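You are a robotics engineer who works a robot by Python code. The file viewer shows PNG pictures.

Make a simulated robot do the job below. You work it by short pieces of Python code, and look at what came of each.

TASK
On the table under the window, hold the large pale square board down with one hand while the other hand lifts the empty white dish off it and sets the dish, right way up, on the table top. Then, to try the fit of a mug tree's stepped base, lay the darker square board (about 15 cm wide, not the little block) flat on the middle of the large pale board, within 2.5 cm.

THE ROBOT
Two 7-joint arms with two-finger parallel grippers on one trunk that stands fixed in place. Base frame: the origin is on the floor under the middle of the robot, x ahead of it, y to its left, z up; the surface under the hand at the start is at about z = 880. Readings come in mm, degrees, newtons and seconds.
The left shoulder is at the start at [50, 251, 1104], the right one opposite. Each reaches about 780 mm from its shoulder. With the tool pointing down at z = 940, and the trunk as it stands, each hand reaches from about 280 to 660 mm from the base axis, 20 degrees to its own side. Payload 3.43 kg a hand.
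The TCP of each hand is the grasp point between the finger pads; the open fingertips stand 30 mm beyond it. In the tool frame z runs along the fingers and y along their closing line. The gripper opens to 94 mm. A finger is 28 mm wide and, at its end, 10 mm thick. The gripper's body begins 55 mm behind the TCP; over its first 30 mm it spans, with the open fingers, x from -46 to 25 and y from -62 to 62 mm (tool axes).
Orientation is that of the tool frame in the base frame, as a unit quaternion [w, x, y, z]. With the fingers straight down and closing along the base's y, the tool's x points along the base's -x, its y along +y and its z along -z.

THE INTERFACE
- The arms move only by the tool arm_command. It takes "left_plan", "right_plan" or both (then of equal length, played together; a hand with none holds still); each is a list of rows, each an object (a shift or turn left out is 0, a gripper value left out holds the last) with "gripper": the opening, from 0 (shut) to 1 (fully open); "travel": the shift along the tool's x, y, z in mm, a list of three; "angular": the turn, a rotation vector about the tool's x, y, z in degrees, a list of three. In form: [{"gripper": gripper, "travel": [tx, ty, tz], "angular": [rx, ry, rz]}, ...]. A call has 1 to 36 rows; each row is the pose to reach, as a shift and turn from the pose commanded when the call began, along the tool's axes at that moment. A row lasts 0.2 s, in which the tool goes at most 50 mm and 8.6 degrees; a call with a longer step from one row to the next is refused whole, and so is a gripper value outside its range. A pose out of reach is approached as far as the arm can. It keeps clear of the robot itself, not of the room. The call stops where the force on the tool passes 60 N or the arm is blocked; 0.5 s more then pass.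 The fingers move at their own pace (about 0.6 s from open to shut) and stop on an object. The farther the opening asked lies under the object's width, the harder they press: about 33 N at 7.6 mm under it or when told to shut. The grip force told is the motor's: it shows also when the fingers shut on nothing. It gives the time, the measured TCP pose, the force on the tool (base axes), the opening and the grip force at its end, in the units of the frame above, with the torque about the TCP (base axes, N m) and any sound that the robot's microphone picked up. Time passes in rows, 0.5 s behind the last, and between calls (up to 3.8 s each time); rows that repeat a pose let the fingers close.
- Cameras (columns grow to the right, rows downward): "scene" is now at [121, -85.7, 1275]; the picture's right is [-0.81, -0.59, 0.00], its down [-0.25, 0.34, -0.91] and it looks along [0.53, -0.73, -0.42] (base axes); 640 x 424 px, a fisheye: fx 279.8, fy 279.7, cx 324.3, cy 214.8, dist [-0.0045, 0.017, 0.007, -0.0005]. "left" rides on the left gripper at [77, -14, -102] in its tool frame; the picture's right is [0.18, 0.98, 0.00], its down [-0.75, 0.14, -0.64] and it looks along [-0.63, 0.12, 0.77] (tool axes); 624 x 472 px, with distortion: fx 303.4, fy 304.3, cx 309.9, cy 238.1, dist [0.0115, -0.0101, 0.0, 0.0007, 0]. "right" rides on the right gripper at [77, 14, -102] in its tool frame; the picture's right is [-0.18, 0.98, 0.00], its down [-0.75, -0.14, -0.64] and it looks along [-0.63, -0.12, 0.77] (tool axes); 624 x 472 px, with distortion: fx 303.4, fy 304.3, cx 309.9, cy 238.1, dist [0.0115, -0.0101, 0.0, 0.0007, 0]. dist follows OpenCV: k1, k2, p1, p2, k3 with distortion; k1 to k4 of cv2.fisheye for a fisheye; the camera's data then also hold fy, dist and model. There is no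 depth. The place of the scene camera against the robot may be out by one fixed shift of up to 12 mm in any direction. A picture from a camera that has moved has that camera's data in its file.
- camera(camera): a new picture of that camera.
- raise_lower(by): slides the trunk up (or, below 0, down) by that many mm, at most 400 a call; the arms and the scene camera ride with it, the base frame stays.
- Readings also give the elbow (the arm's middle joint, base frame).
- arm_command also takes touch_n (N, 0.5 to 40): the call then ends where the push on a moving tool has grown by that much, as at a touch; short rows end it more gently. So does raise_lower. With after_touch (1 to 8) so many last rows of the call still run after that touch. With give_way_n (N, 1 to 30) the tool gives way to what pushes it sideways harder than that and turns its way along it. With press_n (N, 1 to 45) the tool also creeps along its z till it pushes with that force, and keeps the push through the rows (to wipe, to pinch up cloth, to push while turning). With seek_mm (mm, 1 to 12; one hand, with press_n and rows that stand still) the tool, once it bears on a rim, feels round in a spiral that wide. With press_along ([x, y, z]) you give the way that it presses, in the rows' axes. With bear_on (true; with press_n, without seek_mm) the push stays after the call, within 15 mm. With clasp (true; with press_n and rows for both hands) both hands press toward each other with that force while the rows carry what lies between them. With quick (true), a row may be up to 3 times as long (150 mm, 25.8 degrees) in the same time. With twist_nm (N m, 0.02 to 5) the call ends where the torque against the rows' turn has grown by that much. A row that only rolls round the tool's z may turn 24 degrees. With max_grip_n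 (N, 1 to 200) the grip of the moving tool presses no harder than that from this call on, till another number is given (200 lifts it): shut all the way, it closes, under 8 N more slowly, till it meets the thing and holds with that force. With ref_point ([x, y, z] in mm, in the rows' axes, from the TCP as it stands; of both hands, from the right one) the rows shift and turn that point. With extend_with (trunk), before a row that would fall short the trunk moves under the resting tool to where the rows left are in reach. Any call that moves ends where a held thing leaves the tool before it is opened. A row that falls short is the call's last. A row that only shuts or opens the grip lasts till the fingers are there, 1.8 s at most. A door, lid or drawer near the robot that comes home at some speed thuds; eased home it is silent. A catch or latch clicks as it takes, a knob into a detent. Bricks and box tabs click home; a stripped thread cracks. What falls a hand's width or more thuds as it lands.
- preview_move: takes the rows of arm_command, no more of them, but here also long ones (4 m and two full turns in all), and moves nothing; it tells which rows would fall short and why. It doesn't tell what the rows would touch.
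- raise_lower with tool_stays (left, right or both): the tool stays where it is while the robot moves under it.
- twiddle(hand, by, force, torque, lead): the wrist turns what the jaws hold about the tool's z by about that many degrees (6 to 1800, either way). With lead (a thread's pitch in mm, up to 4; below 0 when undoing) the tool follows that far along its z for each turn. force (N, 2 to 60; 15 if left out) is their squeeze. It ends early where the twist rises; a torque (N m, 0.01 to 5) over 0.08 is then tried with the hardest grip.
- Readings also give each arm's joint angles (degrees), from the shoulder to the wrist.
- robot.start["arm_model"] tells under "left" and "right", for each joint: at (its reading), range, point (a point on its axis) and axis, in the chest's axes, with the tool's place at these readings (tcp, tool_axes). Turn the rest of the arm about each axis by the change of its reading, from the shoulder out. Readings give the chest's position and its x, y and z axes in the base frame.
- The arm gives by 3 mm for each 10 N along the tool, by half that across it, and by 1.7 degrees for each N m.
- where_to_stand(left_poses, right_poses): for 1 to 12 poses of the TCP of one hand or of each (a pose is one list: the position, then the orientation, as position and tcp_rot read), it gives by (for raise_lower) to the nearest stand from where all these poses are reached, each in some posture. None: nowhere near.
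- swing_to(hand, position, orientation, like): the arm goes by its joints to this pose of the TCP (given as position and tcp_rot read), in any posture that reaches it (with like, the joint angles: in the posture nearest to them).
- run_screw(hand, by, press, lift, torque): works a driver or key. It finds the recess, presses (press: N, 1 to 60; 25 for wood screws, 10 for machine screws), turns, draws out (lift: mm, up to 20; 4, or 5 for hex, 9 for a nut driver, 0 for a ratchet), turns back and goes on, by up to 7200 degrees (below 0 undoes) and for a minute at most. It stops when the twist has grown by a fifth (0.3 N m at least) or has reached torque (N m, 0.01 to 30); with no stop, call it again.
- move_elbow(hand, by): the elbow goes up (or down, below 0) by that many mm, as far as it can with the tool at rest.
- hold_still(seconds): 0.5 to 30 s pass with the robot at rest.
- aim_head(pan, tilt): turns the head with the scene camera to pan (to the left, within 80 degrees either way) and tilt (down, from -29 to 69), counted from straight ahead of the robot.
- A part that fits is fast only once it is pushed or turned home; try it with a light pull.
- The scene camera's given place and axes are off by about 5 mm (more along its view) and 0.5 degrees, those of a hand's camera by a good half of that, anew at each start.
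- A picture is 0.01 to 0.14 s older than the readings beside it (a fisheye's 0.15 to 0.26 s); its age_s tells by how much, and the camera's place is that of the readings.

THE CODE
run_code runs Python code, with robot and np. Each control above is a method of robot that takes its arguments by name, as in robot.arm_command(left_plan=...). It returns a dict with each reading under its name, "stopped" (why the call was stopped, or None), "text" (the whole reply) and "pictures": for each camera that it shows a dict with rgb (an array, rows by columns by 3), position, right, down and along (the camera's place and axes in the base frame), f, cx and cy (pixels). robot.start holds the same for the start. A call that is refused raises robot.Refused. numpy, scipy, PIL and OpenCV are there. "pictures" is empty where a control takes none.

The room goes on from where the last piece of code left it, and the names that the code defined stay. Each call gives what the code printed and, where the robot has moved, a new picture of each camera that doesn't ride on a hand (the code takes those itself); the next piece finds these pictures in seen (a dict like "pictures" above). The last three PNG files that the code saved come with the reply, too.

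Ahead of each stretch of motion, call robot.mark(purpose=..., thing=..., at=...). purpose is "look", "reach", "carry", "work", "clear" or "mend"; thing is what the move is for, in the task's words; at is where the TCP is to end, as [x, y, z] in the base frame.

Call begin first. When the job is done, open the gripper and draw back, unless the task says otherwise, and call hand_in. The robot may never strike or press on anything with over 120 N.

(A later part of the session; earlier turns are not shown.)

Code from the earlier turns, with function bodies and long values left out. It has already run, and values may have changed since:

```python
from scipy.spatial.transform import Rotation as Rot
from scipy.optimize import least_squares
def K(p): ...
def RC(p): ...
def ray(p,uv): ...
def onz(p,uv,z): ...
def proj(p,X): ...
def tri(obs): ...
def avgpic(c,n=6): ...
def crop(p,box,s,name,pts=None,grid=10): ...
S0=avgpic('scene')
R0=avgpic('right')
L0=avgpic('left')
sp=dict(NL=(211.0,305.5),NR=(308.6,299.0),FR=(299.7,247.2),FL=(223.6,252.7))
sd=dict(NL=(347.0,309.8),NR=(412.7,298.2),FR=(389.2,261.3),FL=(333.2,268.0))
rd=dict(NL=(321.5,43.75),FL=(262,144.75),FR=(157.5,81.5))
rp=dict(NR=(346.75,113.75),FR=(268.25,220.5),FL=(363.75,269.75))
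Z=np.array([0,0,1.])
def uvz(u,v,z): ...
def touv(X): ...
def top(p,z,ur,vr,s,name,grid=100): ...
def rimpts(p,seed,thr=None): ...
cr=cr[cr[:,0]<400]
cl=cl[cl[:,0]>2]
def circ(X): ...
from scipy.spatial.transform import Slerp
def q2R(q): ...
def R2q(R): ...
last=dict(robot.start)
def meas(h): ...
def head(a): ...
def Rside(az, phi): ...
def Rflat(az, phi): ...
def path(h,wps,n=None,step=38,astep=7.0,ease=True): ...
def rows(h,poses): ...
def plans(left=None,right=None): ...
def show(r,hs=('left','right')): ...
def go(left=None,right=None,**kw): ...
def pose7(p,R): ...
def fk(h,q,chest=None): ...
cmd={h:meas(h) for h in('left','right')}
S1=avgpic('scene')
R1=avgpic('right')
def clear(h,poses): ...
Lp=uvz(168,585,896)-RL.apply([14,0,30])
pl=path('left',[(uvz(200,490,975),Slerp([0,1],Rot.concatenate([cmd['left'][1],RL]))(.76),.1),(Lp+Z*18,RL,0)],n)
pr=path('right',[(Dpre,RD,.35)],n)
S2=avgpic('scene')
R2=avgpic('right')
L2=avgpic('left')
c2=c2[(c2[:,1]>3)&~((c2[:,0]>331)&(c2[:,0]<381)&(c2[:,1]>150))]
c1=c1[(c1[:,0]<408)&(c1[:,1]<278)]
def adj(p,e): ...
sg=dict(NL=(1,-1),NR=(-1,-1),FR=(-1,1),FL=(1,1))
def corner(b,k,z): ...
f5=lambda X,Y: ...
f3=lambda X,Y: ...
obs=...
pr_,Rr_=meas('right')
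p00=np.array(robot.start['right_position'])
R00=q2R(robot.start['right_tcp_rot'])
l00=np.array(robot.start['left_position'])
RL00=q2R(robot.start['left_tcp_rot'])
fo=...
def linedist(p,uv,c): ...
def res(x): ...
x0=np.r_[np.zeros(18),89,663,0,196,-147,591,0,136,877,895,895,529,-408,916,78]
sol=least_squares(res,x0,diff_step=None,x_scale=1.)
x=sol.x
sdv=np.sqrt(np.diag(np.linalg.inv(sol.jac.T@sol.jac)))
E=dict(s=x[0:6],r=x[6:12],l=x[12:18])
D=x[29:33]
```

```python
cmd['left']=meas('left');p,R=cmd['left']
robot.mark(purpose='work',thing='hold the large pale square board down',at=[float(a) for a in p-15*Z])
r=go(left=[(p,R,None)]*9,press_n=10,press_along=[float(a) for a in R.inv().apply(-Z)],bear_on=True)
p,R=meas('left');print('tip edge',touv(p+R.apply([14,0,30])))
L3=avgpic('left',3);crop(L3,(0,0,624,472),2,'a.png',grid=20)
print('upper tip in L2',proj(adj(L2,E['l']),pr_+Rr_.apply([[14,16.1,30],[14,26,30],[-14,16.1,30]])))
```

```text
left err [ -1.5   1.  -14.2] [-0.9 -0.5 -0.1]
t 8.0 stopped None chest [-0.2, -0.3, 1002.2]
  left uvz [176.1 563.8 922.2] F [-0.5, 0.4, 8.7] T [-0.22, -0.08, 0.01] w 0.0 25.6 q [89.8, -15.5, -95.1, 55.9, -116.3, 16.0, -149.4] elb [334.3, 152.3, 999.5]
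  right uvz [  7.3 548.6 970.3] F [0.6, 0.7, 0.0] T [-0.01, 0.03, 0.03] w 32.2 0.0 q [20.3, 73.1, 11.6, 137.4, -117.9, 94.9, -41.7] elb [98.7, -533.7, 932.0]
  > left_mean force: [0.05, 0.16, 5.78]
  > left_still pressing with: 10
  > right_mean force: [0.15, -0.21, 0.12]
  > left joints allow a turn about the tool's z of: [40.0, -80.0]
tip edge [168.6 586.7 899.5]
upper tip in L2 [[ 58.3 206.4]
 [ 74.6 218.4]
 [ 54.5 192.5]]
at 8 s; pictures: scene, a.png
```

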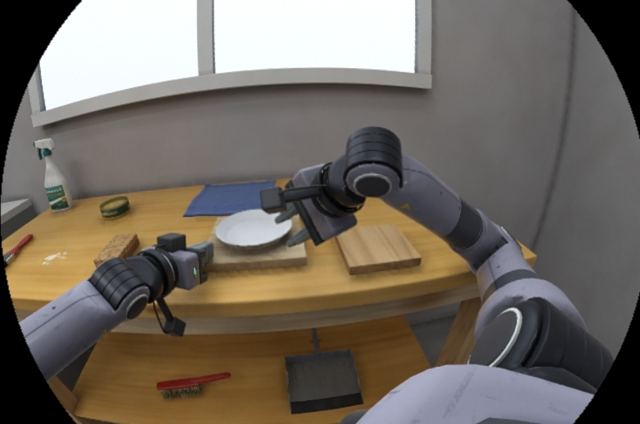

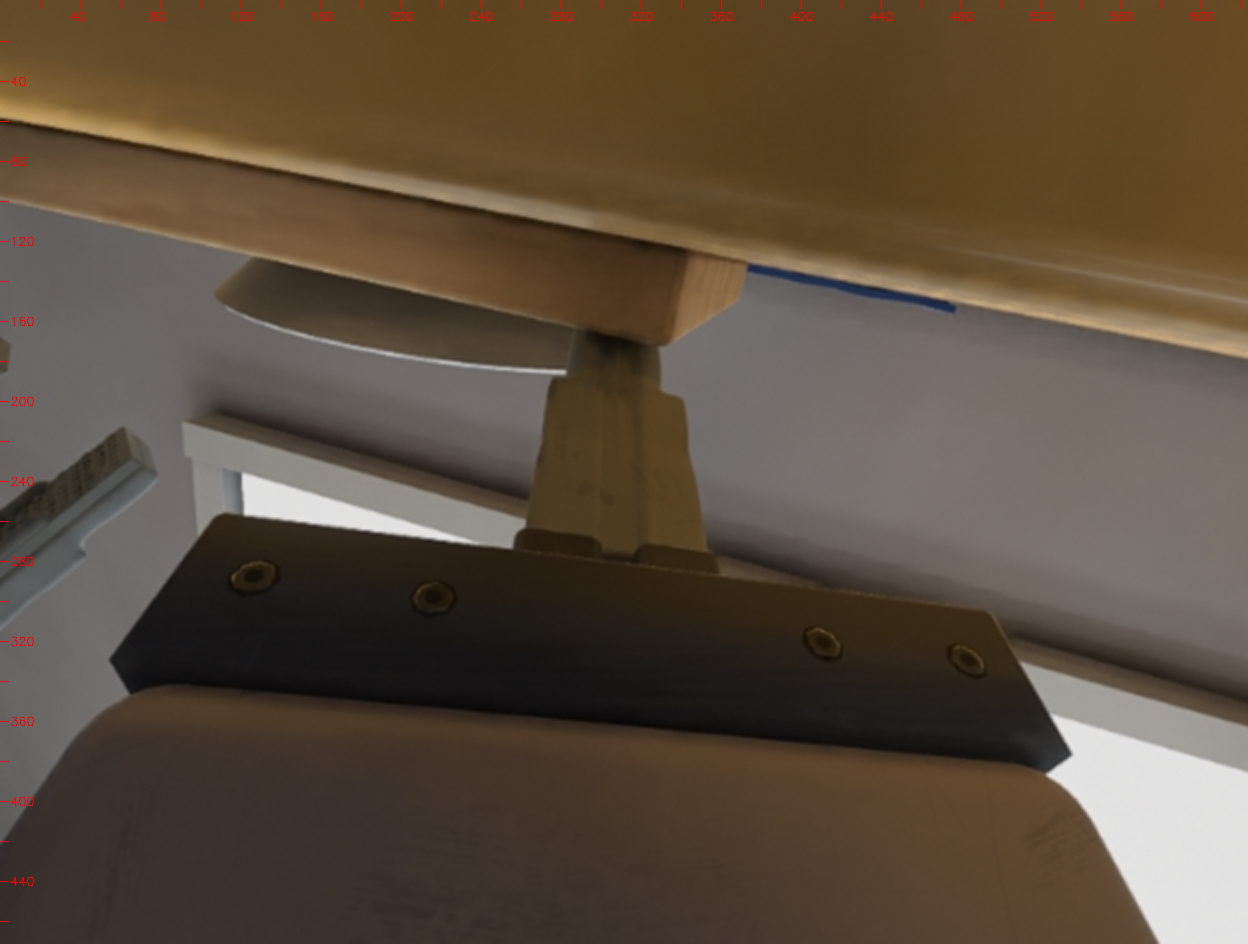

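```python
az=-12;RD=Rside(az,47)
rim=np.array([D[0],D[1],919.3])-77.4*head(az)
def dpose(s,off=2.7): return rim+RD.apply([0,off,s-30])
robot.mark(purpose='reach',thing='white dish',at=[float(a) for a in dpose(14)])
r=robot.move_elbow(hand='right',by=130);last.update(r);show(r)
cmd['right']=meas('right')
r=go(right=path('right',[(dpose(-7),RD,13.5/94)],n=4))
R3=avgpic('right',4);L3=avgpic('left',4)
crop(R3,(200,60,440,300),4,'a.png');crop(L3,(0,100,200,240),6,'b.png')
```

```text
t 9.8 stopped None chest [-1.4, 0.9, 1004.6]
  left uvz [176.3 564.3 922.2] F [0.3, -0.6, 9.5] T [-0.2, -0.11, -0.01] w 0.0 25.3 q [89.7, -15.6, -95.3, 55.6, -115.9, 15.8, -149.7] elb [330.7, 153.7, 1004.2]
  right uvz [  8.3 548.9 970.4] F [-0.4, 0.3, -0.8] T [0.01, -0.02, 0.02] w 32.2 0.1 q [-19.9, 86.7, 45.1, 137.5, -113.0, 81.4, -35.3] elb [62.5, -548.7, 997.8]
  > left_still pressing with: 10
  > right hand out of reach, approached as far as the arm can: row 1
right err [ 0.3 -1.  -0.6] [ 0.2  0.1 -0.1]
t 11.0 stopped None chest [-1.0, -0.2, 1002.3]
  left uvz [175.9 563.8 922.2] F [0.1, -0.5, 8.1] T [-0.21, -0.09, 0.01] w 0.0 25.7 q [90.0, -15.5, -95.2, 55.9, -116.2, 16.1, -149.3] elb [333.9, 152.7, 1002.2]
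  right uvz [ 32.  575.9 947.6] F [-0.1, 0.0, -0.1] T [0.05, -0.01, 0.0] w 14.2 0.1 q [-28.2, 97.9, 43.7, 128.8, -111.0, 73.8, -30.4] elb [88.6, -545.1, 1045.1]
  > left_still pressing with: 10
  > right joints allow a turn about the tool's z of: [200.0, -140.0]
at 11 s; pictures: scene, a.png, b.png
```

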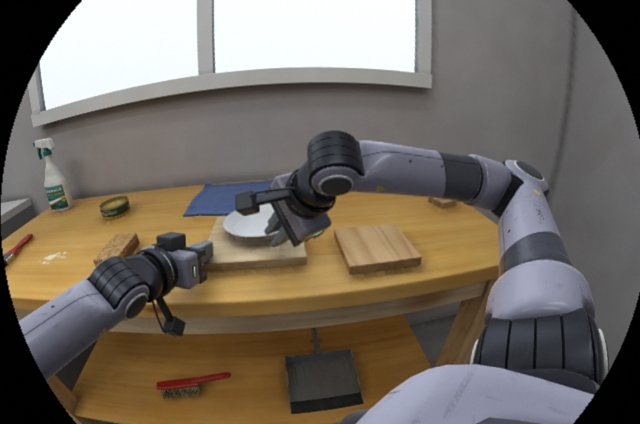

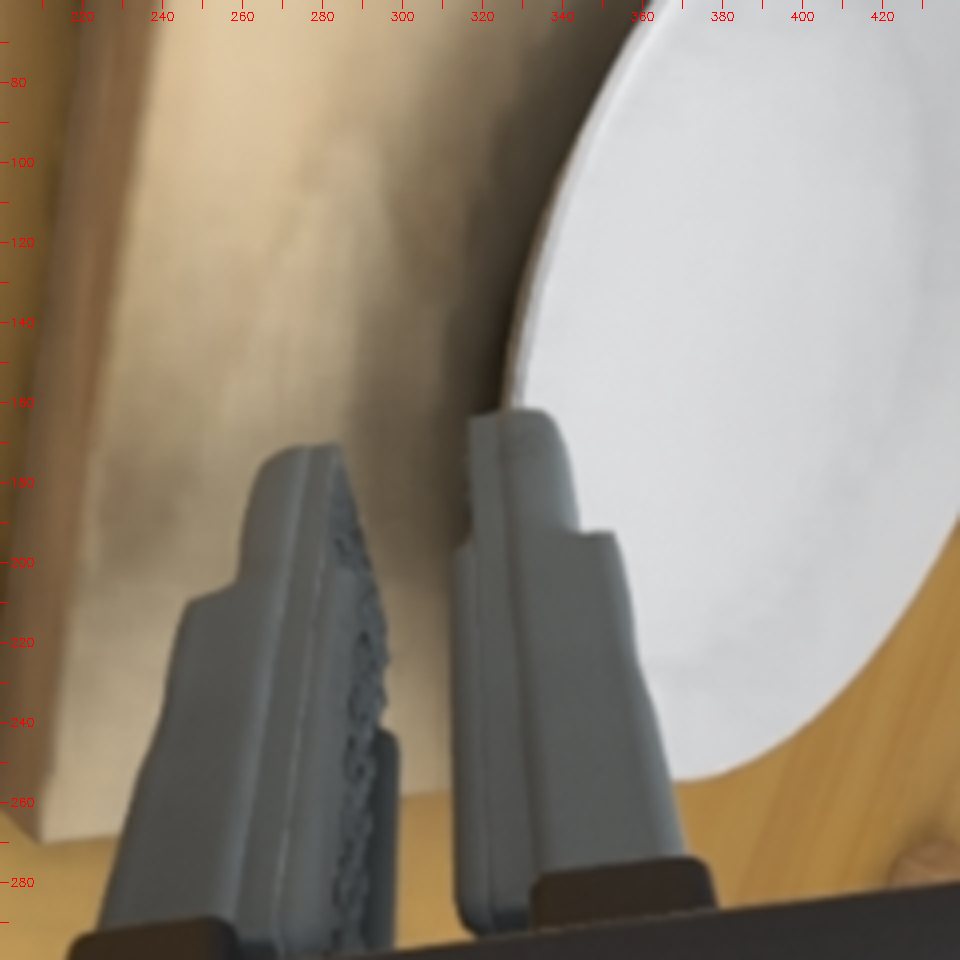

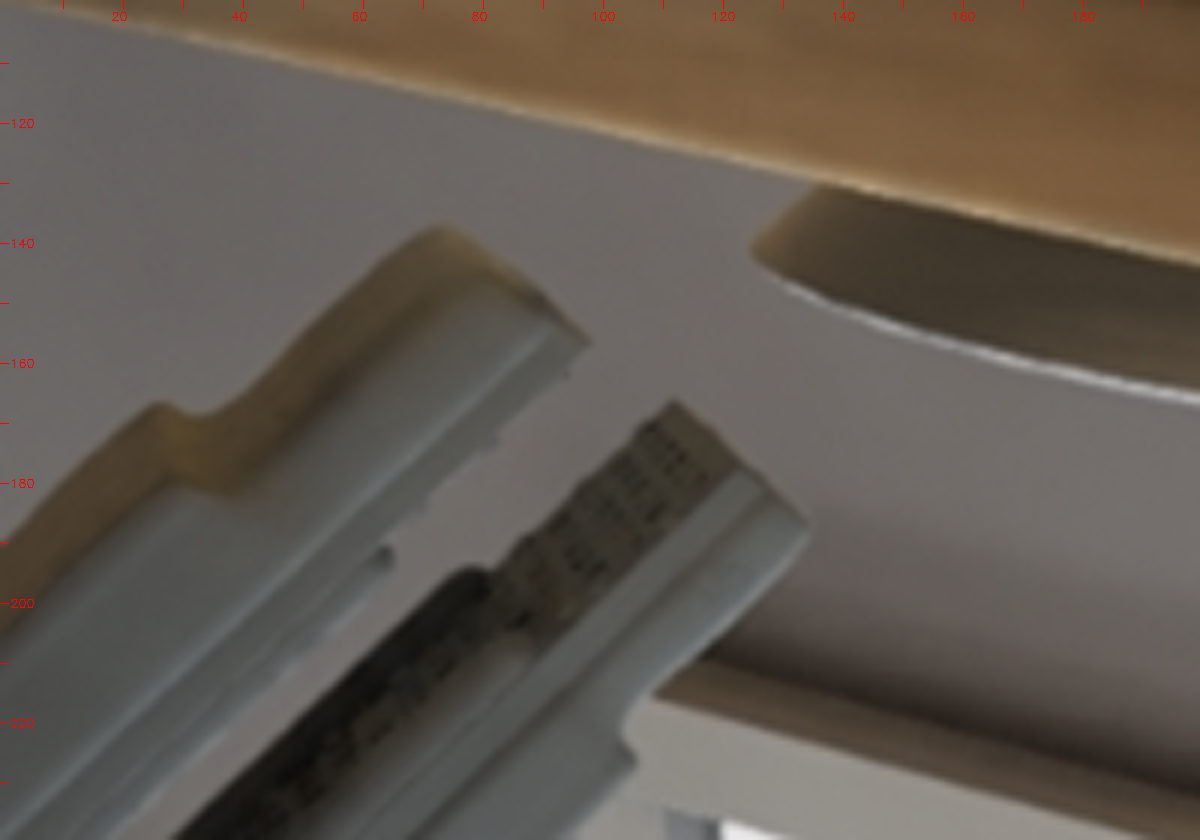

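```python
S3=avgpic('scene',4)
c3=rimpts(R3,(390,150));c3=c3[(c3[:,1]>3)&~((c3[:,0]<372)&(c3[:,1]>155))]
for z in(918,920,922): print(z,circ(onz(adj(R3,E['r']),c3,z)),circ(onz(adj(R2,E['r']),c2,z)))
th=np.linspace(0,2*np.pi,90);ring=np.c_[D[0]+D[3]*np.cos(th),D[1]+D[3]*np.sin(th),np.full(90,D[2])]
pc=np.array([corner(x[18:22],k,x[27]) for k in sg]);dc=np.array([corner(x[22:26],k,x[28]) for k in sg])
M=np.r_[ring,pc,dc]
crop(R3,(0,0,624,472),2,'a.png',proj(adj(R3,E['r']),M),grid=20);crop(L3,(0,0,624,472),2,'b.png',proj(adj(L3,E['l']),M[:94]),grid=20);crop(S3,(170,160,440,300),5,'c.png',proj(adj(S3,E['s']),M))
```

```text
918 [ 541.4 -434.8   78.5    0.9] [ 530.9 -405.9   78.7    0.7]
920 [ 538.8 -432.4   77.1    0.9] [ 528.1 -404.3   77.5    0.7]
922 [ 536.2 -430.    75.7    0.9] [ 525.3 -402.6   76.3    0.7]
at 11 s; pictures: a.png, b.png, c.png
```

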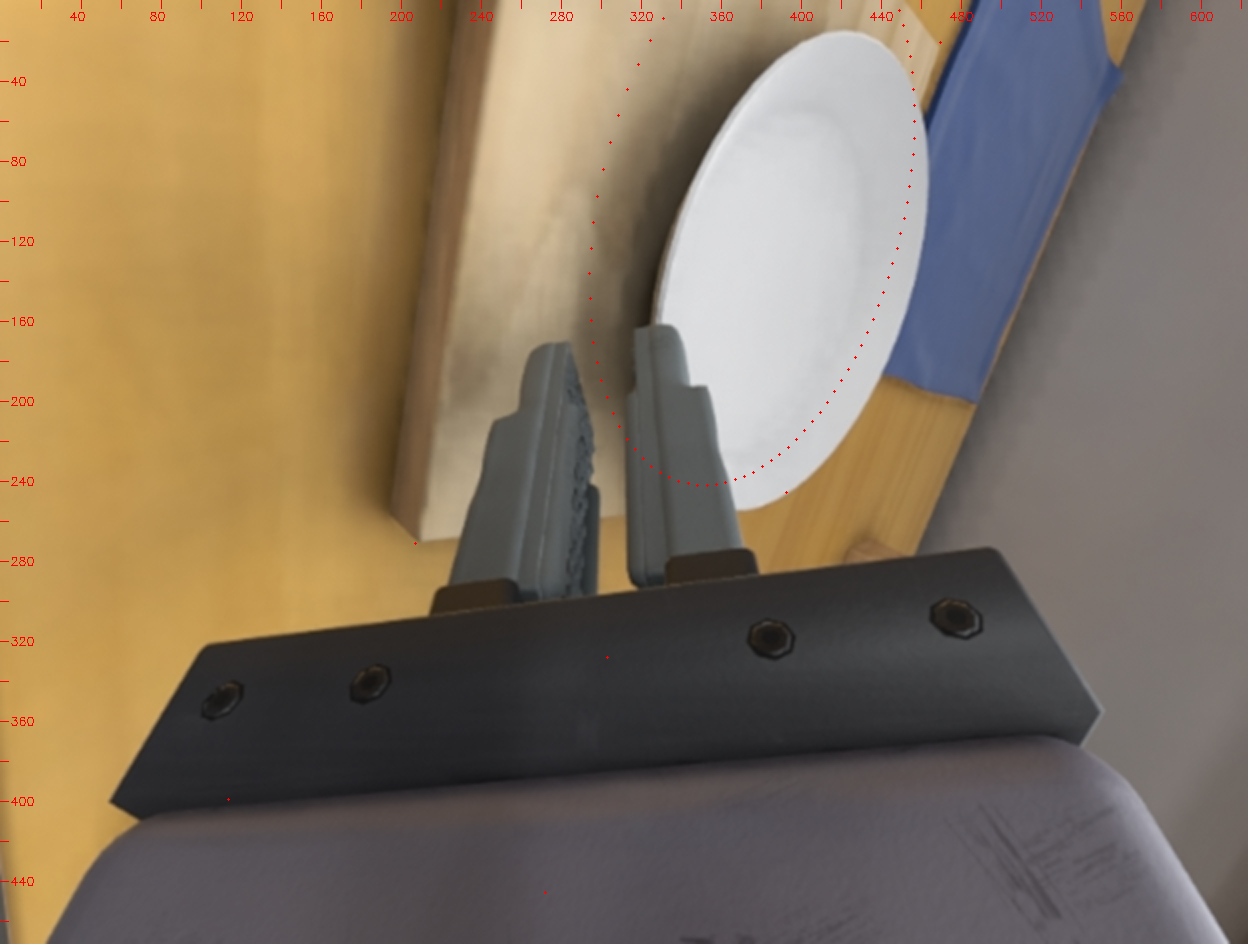

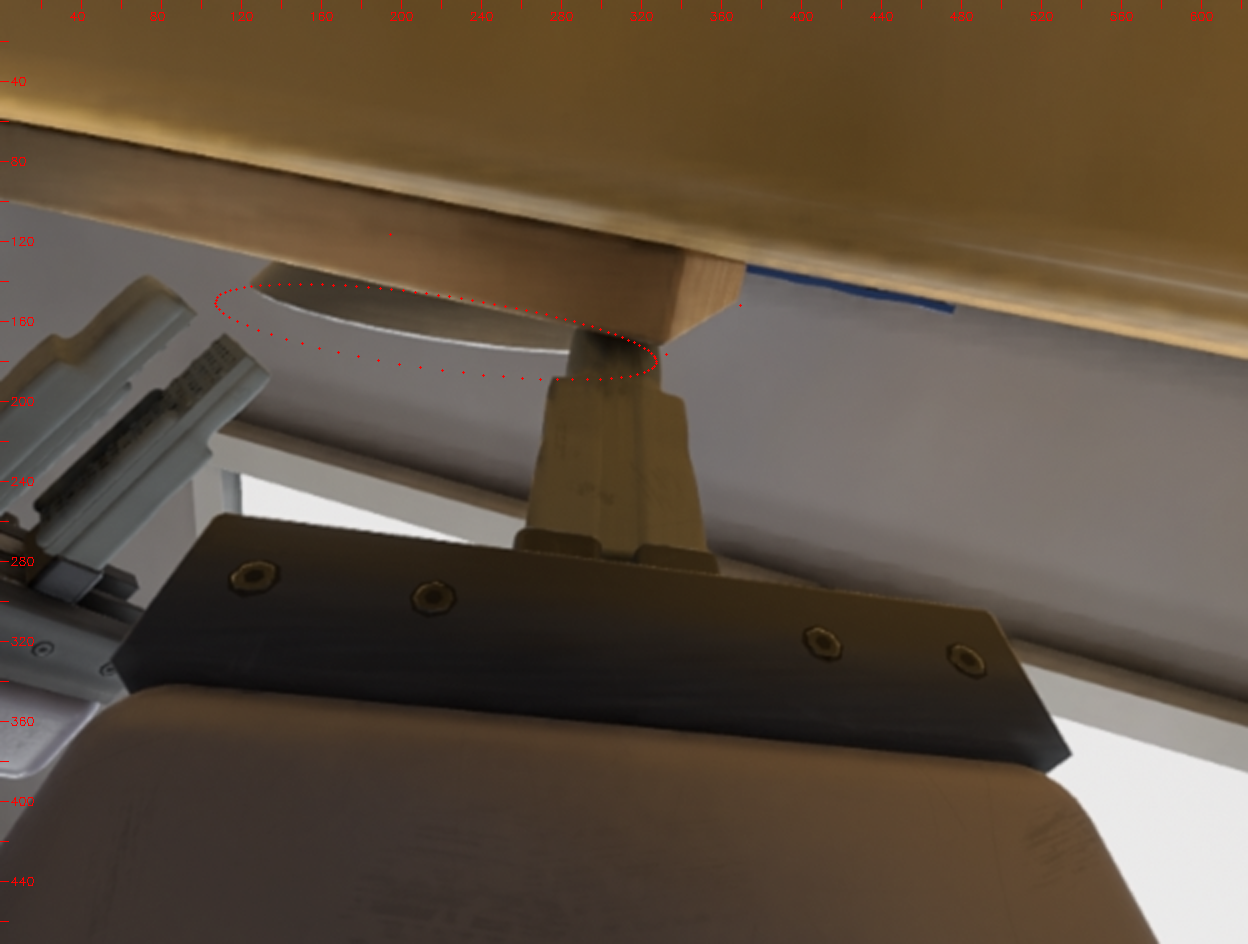

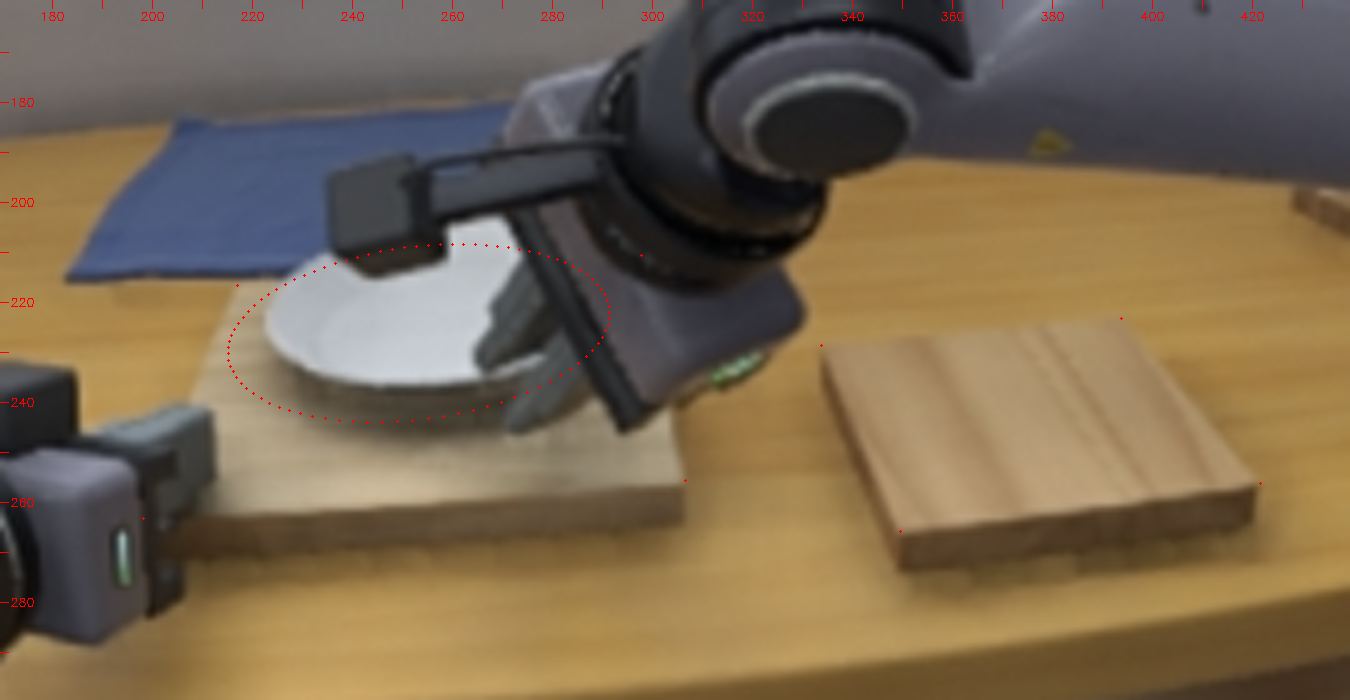

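```python
def dishfit(p,pts,z0=919.2,c0=(530,-410)):
    pa=adj(p,E['r'])
    A=onz(pa,pts,z0);B=onz(pa,pts,z0+2)
    def f(c): return np.minimum(np.hypot(A[:,0]-c[0],A[:,1]-c[1])-c[2],np.hypot(B[:,0]-c[0],B[:,1]-c[1])-c[2]+1.3)
    s=least_squares(f,[c0[0],c0[1],77.4],loss='soft_l1',f_scale=.5);return s.x,np.median(abs(s.fun))
print(dishfit(R2,c2),dishfit(R3,c3))
R4=avgpic('right',3);c4=rimpts(R4,(390,150));c4=c4[(c4[:,1]>3)&~((c4[:,0]<372)&(c4[:,1]>155))]
print(dishfit(R4,c4))
D2=dishfit(R4,c4)[0]
print(linedist(adj(L3,E['l']),(124.3,141),D2),linedist(adj(L3,E['l']),(107,147),D))
```

```text
(array([ 528. , -404.2,   76.7]), np.float64(0.33516171942609674)) (array([ 538.6, -432.1,   76.4]), np.float64(0.21884930065958774))
(array([ 538.6, -432.1,   76.4]), np.float64(0.22404949639501126))
(np.float64(78.25148262385295), np.float64(917.2533975084467)) (np.float64(77.40519326825456), np.float64(917.6536723736324))
at 11 s; pictures: none, as the robot has not moved
```

```python
az=-23;RD=Rside(az,47)
rim=np.array([D2[0],D2[1],919.3])-77.2*head(az)
robot.mark(purpose='reach',thing='white dish',at=[float(a) for a in dpose(14)])
p0=cmd['right'][0];sl=Slerp([0,1],Rot.concatenate([cmd['right'][1],RD]))
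ps=[(p0+(dpose(-6)-p0)*t,sl(t),None) for t in(.3,.7,1)]+[(dpose(s),RD,None) for s in(-1,4,8,11.5,14)]
r=go(right=ps,touch_n=3)
R4=avgpic('right',4);L4=avgpic('left',4)
crop(R4,(200,60,440,300),4,'a.png');crop(L4,(30,90,230,230),6,'b.png')
```

```text
right err [ 1.  -2.2 -0.6] [-0.1  0.2  0.2]
t 13.1 stopped None chest [-1.0, -0.1, 1002.3]
  left uvz [176.3 564.1 922.1] F [-0.5, -0.9, 10.1] T [-0.24, -0.12, -0.03] w 0.0 25.4 q [89.9, -15.5, -95.2, 55.8, -116.1, 15.9, -149.5] elb [333.9, 152.7, 1002.2]
  right uvz [ 42.1 608.8 932.2] F [-0.1, 0.7, 0.1] T [0.0, 0.02, -0.02] w 14.2 0.0 q [-33.5, 107.0, 41.1, 122.7, -115.3, 72.0, -17.0] elb [116.3, -530.2, 1078.8]
  > left_still pressing with: 10
  > right joints allow a turn about the tool's z of: [190.0, -160.0]
at 13 s; pictures: scene, a.png, b.png
```

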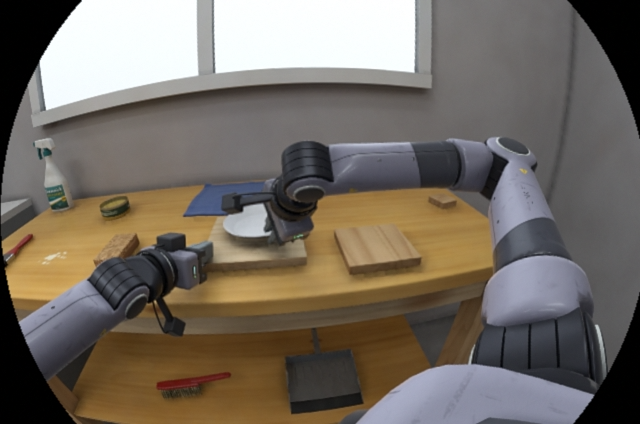

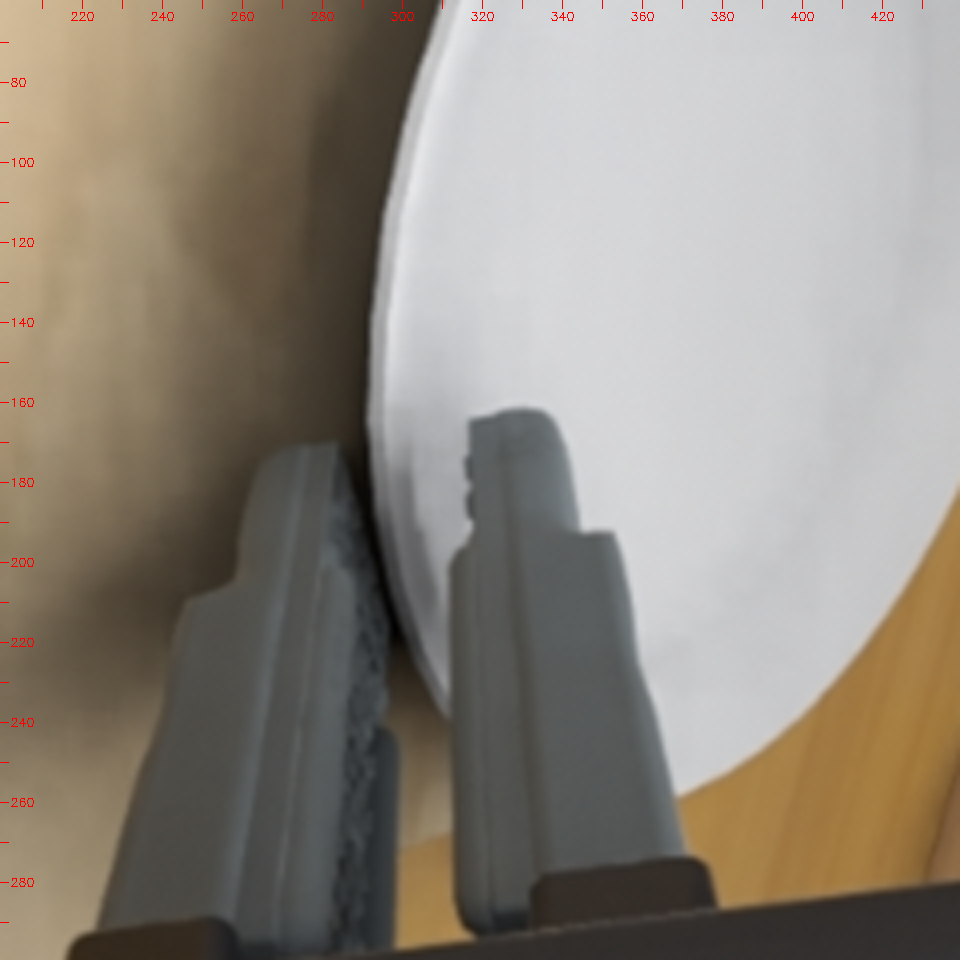

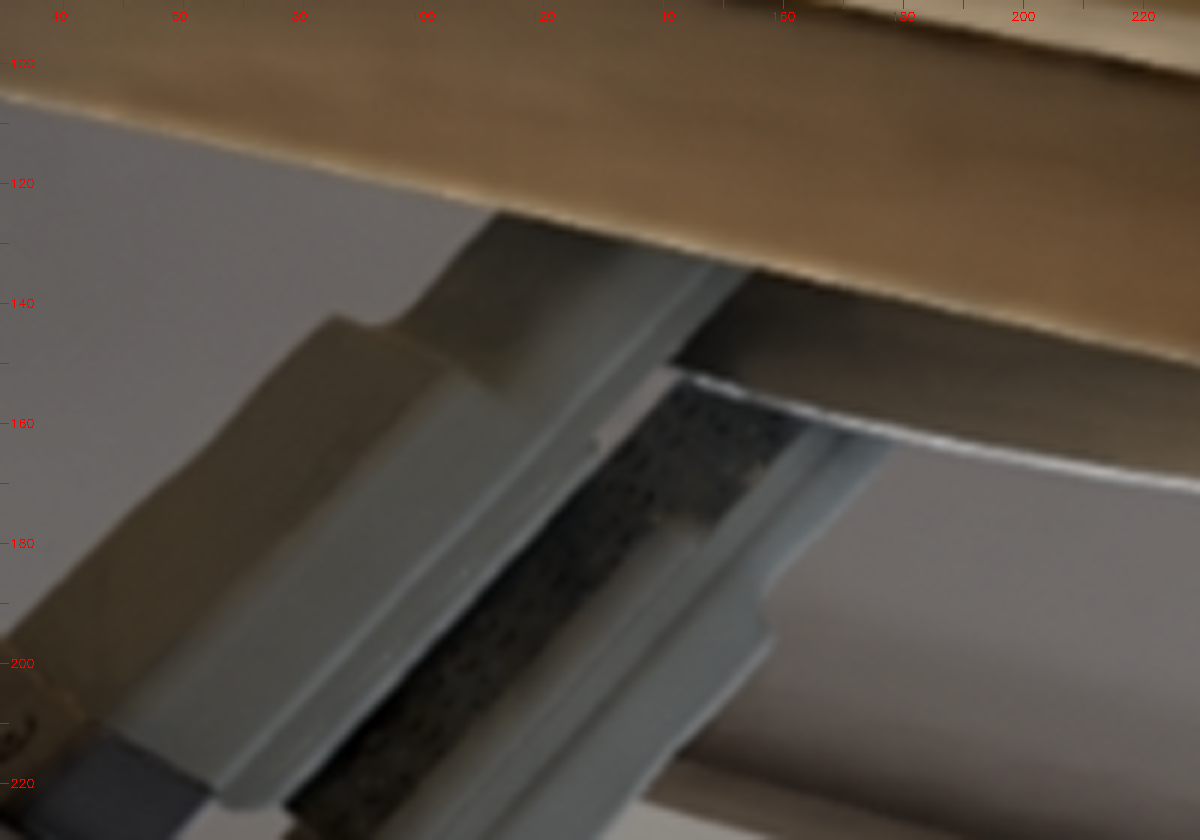

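```python
p,R=cmd['right']
r=go(right=[(p,R,0)])
F0=np.array(r['right_contact_force'])
if 0.5<r['right_gripper_width']<9 or True:
    robot.mark(purpose='carry',thing='white dish',at=[float(a) for a in uvz(-125,722,915)])
    r=go(right=[(p+Z*h,R,None) for h in(3,10,21,32,38)])
R5=avgpic('right',4);L5=avgpic('left',4)
crop(R5,(0,0,624,472),2,'a.png',grid=20);crop(L5,(60,120,360,300),4,'b.png')
```

```text
right err [ 1.  -2.2 -0.5] [-0.5 -0.1  0.3]
t 14.7 stopped None chest [-1.2, -0.0, 1002.3]
  left uvz [176.2 564.  922.1] F [0.0, 0.4, 10.1] T [-0.21, -0.1, 0.01] w 0.0 25.3 q [89.9, -15.6, -95.2, 55.7, -116.1, 15.9, -149.5] elb [333.9, 152.7, 1002.2]
  right uvz [ 42.1 608.8 932.3] F [-0.8, -0.4, 2.9] T [-0.2, -0.07, 0.01] w 2.3 32.6 q [-33.5, 107.2, 40.9, 122.8, -115.8, 72.0, -16.7] elb [119.1, -530.8, 1079.1]
  > left_mean force: [0.05, -0.33, 10.44]
  > left_still pressing with: 10
  > right_mean force: [-0.07, 0.16, 0.75]
  > right joints allow a turn about the tool's z of: [190.0, -170.0]
right err [ 2.1 -1.4 -1. ] [0.  0.3 0.1]
t 16.0 stopped None chest [-0.0, 0.4, 1004.2]
  left uvz [176.3 564.1 922.1] F [-0.1, 0.0, 10.4] T [-0.25, -0.07, -0.02] w 0.0 25.5 q [89.8, -15.6, -95.2, 55.8, -116.2, 15.9, -149.4] elb [333.9, 152.7, 1002.2]
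  right uvz [ 43.5 609.  969.8] F [-0.3, -0.1, -0.7] T [-0.02, 0.05, 0.02] w 2.3 33.4 q [-30.8, 108.5, 44.6, 120.2, -109.5, 75.2, -20.7] elb [116.5, -527.9, 1087.2]
  > left_still pressing with: 10
  > right joints allow a turn about the tool's z of: [190.0, -150.0]
at 16 s; pictures: scene, a.png, b.png
```

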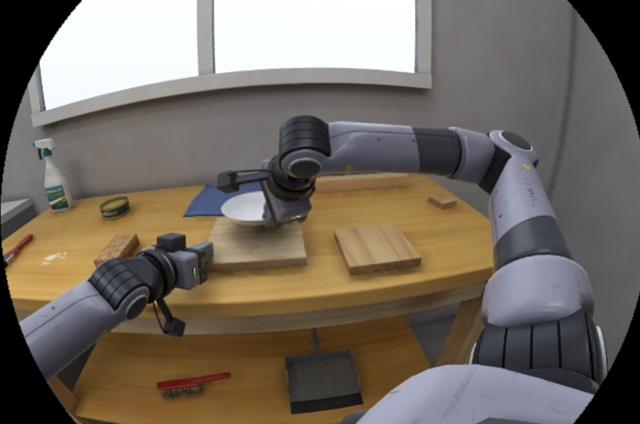

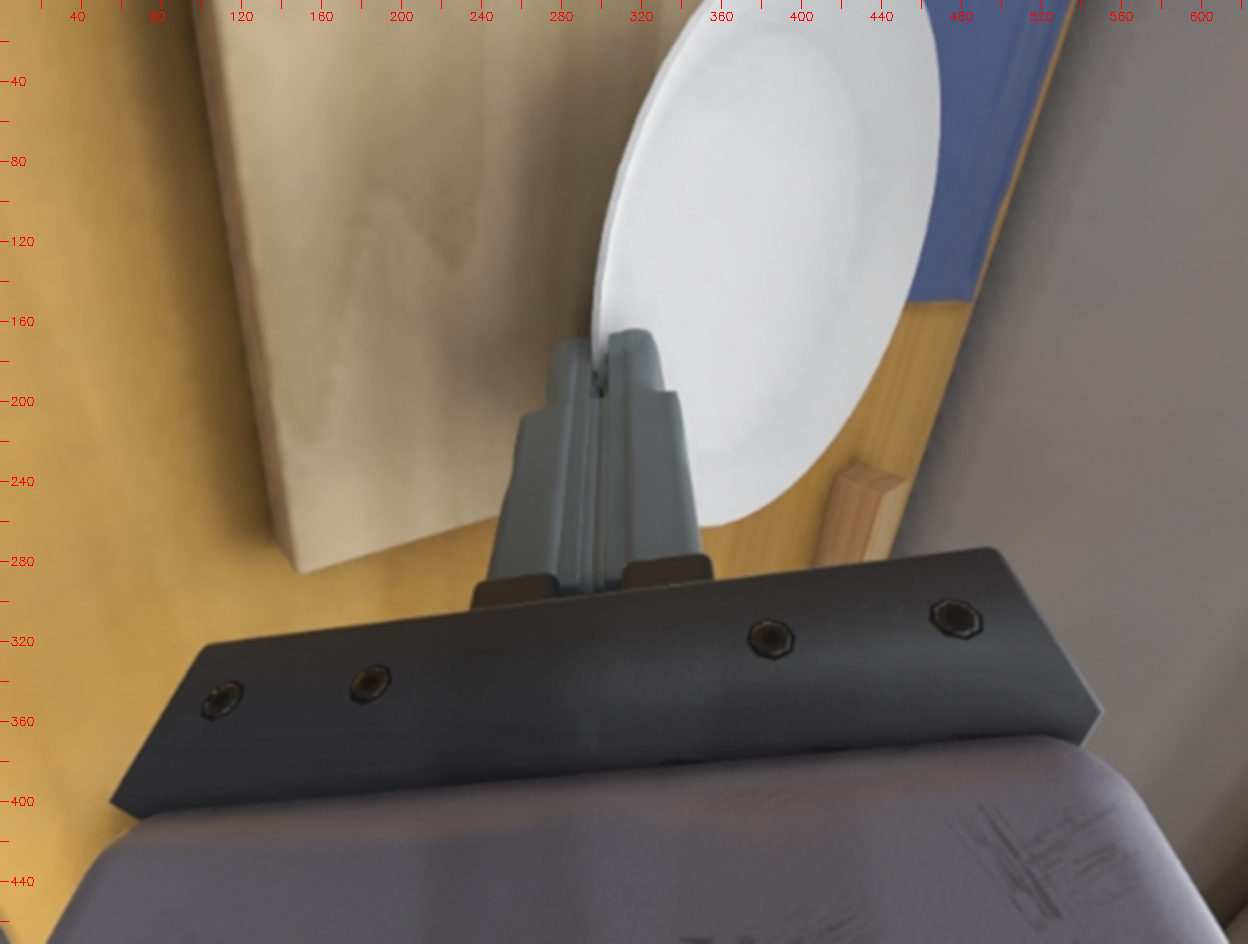

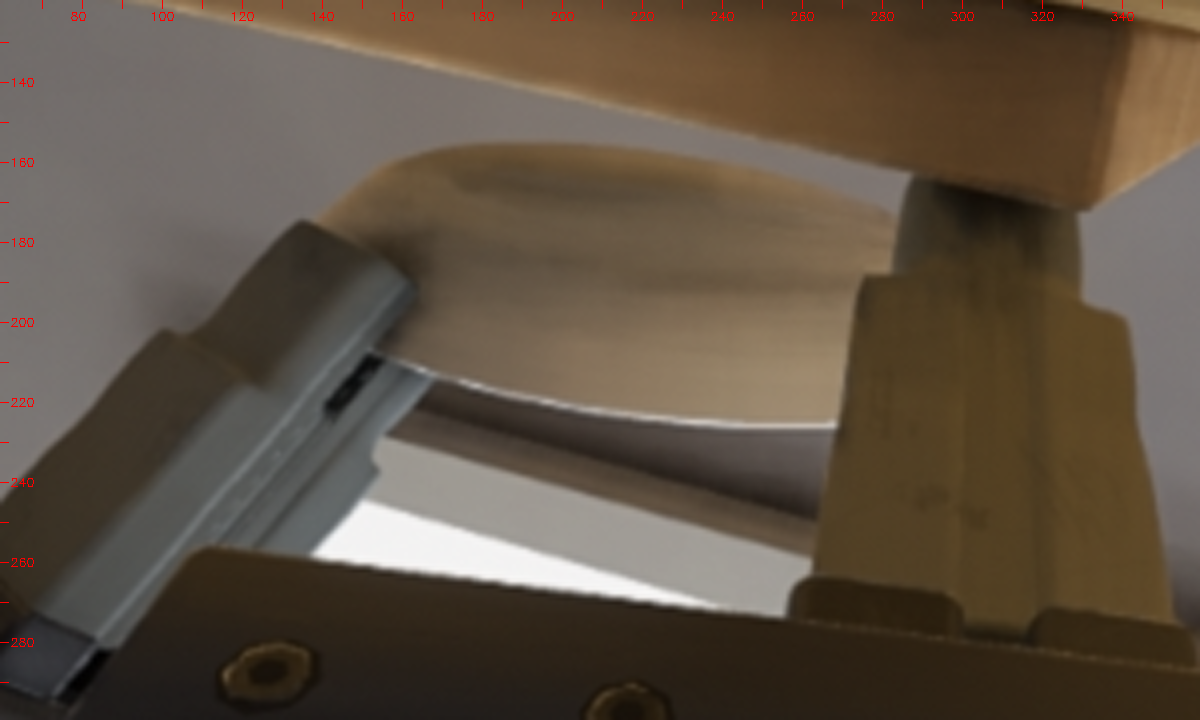

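```python
def circ3(p,pts,c0):
    pa=adj(p,E['r']);d=ray(pa,pts);o=pa['position']
    def f(a):
        n=Rot.from_rotvec([a[3],a[4],0],degrees=True).apply(Z);out=[]
        for dz,rr in((0,76.6),(2,75.3)):
            c=a[:3]+dz*n;X=o+d*(((c-o)@n)/(d@n))[:,None];out.append(np.linalg.norm(X-c,axis=1)-rr)
        return np.minimum(*out)
    s=least_squares(f,np.r_[c0,0,0],loss='soft_l1',f_scale=.4);return s.x,np.median(abs(s.fun))
c4=rimpts(R4,(390,150));c4=c4[(c4[:,1]>3)&~((c4[:,0]<372)&(c4[:,1]>150))]
c5=rimpts(R5,(390,150));c5=c5[(c5[:,1]>3)&~((c5[:,0]<352)&(c5[:,1]>145))]
a4=circ3(R4,c4,[538,-432,919]);a5=circ3(R5,c5,[538,-432,957]);print(a4,a5)
az2=-40;RD2=Rside(az2,47)
Pd=uvz(-115,808,914.3)-84*head(az2)
pr=path('right',[(uvz(-45,672,975),Rside(-32,47)),(Pd+uvz(6,-3,38),Rside(-39,47)),(Pd+10*Z,RD2)],step=30)
clear('right',pr);t=robot.preview_move(**plans(right=pr))['text'];print(t)
if 'every row' in t and np.abs(a5[0][3:]-a4[0][3:]).max()<3:
    robot.mark(purpose='carry',thing='white dish',at=[float(a) for a in Pd])
    r=go(right=[(p,R,None) for p,R,g in pr])
    R6=avgpic('right',3);crop(R6,(0,0,624,472),2,'a.png',grid=20)
    c6=rimpts(R6,(390,150));c6=c6[(c6[:,1]>3)&~((c6[:,0]<352)&(c6[:,1]>145))];print(circ3(R6,c6,uvz(-115,808,911)))
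```

```text
(array([ 539.9, -432.5,  919.2,    0. ,   -0.3]), np.float64(0.27762488502051497)) (array([ 540.5, -433.7,  955.7,    1.8,   -0.5]), np.float64(0.20798844661675275))
tcp [ 33.3 614.  972.1] tipz 943 body [-39.3 553.2 970. ] cam [  83.9  531.  1056.2] g 0.0
tcp [ 16.1 627.1 973.6] tipz 945 body [-54.7 564.1 971.5] cam [  69.2  545.8 1057.8] g 0.0
tcp [ -5.5 643.2 974.6] tipz 946 body [-73.8 577.5 972.6] cam [  50.7  563.9 1058.8] g 0.0
tcp [-27. 659. 975.] tipz 946 body [-92.7 590.7 972.9] cam [  32.2  581.9 1059.1] g 0.0
tcp [-48.5 674.5 974.9] tipz 946 body [-111.6  603.8  972.9] cam [  13.6  599.8 1059.1] g 0.0
tcp [-73.3 692.2 971.8] tipz 943 body [-133.8  619.2  969.8] cam [  -8.5  619.8 1056. ] g 0.0
tcp [-97.7 709.3 964.7] tipz 936 body [-155.4  634.1  962.6] cam [ -30.3  639.3 1048.8] g 0.0
tcp [-114.6  720.4  954.4] tipz 926 body [-169.6  643.1  952.3] cam [ -44.7  652.9 1038.5] g 0.0
tcp [-120.7  723.6  938.3] tipz 910 body [-174.3  645.5  936.2] cam [ -49.6  657.3 1022.5] g 0.0
tcp [-122.3  724.3  924.3] tipz 896 body [-175.4  645.8  922.2] cam [ -50.8  658.5 1008.4] g 0.0
every row is in reach
right err [-0.3 -2.3 -1.8] [-0.   0.   0.1]
t 18.5 stopped None chest [-0.0, 1.4, 1004.5]
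  left uvz [176.3 564.1 922.1] F [0.3, -0.1, 11.0] T [-0.27, -0.11, 0.01] w 0.0 25.4 q [89.7, -15.6, -95.2, 55.7, -116.4, 15.8, -149.3] elb [333.9, 152.7, 1002.2]
  right uvz [-124.2  725.8  922.5] F [0.7, -0.1, -0.2] T [-0.01, 0.02, -0.02] w 2.3 33.1 q [-26.9, 83.1, 43.0, 104.7, -124.4, 78.4, -41.2] elb [54.0, -550.0, 978.6]
  > left_still pressing with: 10
  > right joints allow a turn about the tool's z of: [250.0, -130.0]
(array([ 492.4, -655.4,  909.1,    1.3,   -0.8]), np.float64(0.13032407781075506))
at 18 s; pictures: scene, a.png
```

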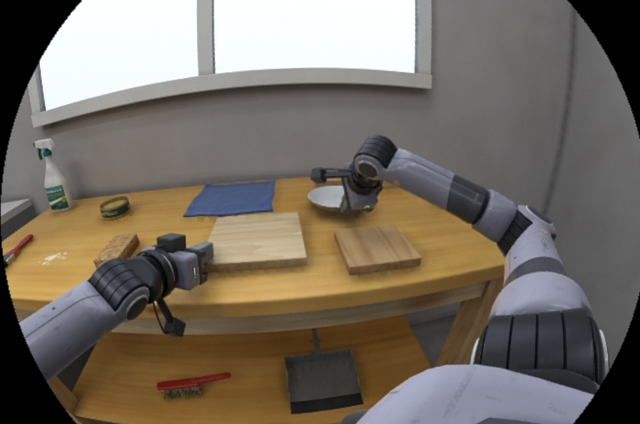

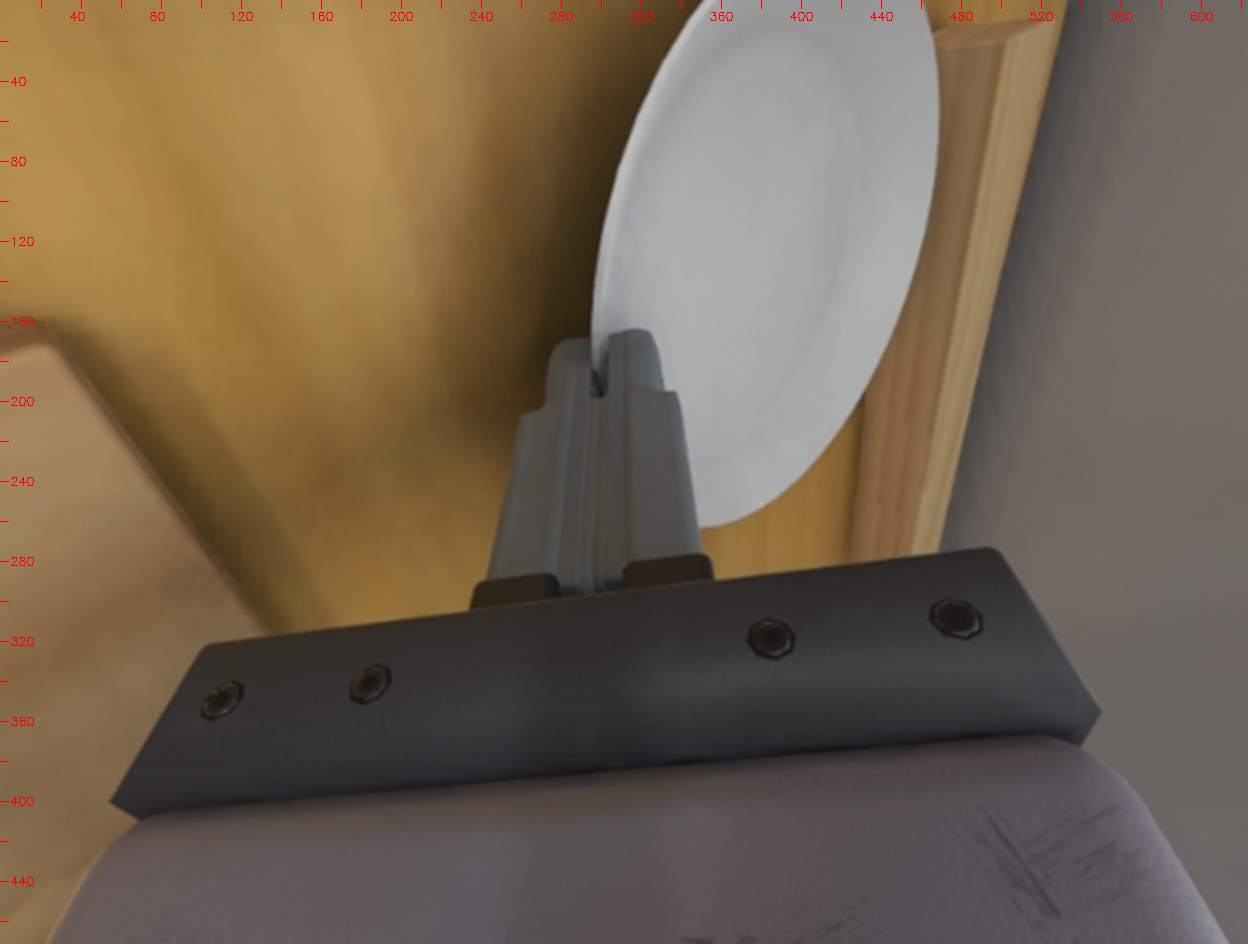

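```python
p,R=cmd['right']
r=go(right=[(p-Z*h,R,None) for h in(2.5,5,7,8.5,10,11.5,13)],touch_n=2.5)
if r['stopped'] and 910<r['right_position'][2]<918:
    p,R=cmd['right']
    robot.mark(purpose='clear',thing='white dish',at=[float(a) for a in p-R.apply([0,0,28])])
    r=go(right=[(p,R,13.5/94)])
R6=avgpic('right',3);crop(R6,(0,0,624,472),2,'a.png',grid=20)
c6=rimpts(R6,(390,150));c6=c6[(c6[:,1]>3)&~((c6[:,0]<372)&(c6[:,1]>145))];a6=circ3(R6,c6,uvz(-115,808,901));print(a6,touv(a6[0][:3]))
```

```text
right err [ 1.  -1.8  3.5] [-0.2 -0.1  0.1]
t 20.3 stopped stopped in row 7 (right hand): the force on the tool changed by as much as was asked; the commanded pose now lies on the row's line, as far along as the tool got chest [-0.1, 1.5, 1004.5]
  left uvz [176.4 564.  922.1] F [0.2, 0.1, 10.7] T [-0.24, -0.12, 0.0] w 0.0 25.6 q [89.7, -15.6, -95.2, 55.7, -116.4, 15.8, -149.3] elb [333.9, 152.7, 1002.2]
  right uvz [-122.9  726.3  914.8] F [0.0, 0.0, 1.2] T [-0.07, -0.02, 0.01] w 2.3 33.3 q [-27.3, 82.5, 42.0, 105.0, -125.5, 77.2, -40.7] elb [48.9, -546.3, 976.0]
  > left_still pressing with: 10
  > right joints allow a turn about the tool's z of: [250.0, -130.0]
  > stopped in row 7 (right hand): the force on the tool changed by as much as was asked; the commanded pose now lies on the row's line, as far along as the tool got
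right err [ 0.1  0.3 -0.3] [0.3 0.1 0.1]
t 21.5 stopped None chest [-0.1, 1.4, 1004.5]
  left uvz [176.3 564.1 922.1] F [-0.6, -1.1, 10.8] T [-0.22, -0.11, 0.02] w 0.0 25.5 q [89.7, -15.5, -95.2, 55.8, -116.4, 15.8, -149.3] elb [333.9, 152.7, 1002.2]
  right uvz [-122.6  726.2  914.5] F [0.3, 0.7, -0.2] T [-0.02, 0.04, 0.01] w 12.9 0.2 q [-27.2, 82.7, 41.9, 104.8, -124.9, 77.3, -40.8] elb [51.8, -549.2, 977.9]
  > left_mean force: [-0.09, 0.4, 10.45]
  > left_still pressing with: 10
  > right_mean force: [0.05, 0.01, 0.69]
  > right joints allow a turn about the tool's z of: [250.0, -130.0]
(array([ 493.6, -655.9,  898.6,   -0.1,    0.1]), np.float64(0.12154646667293889)) [-114.7  812.8  898.6]
at 22 s; pictures: scene, a.png
```

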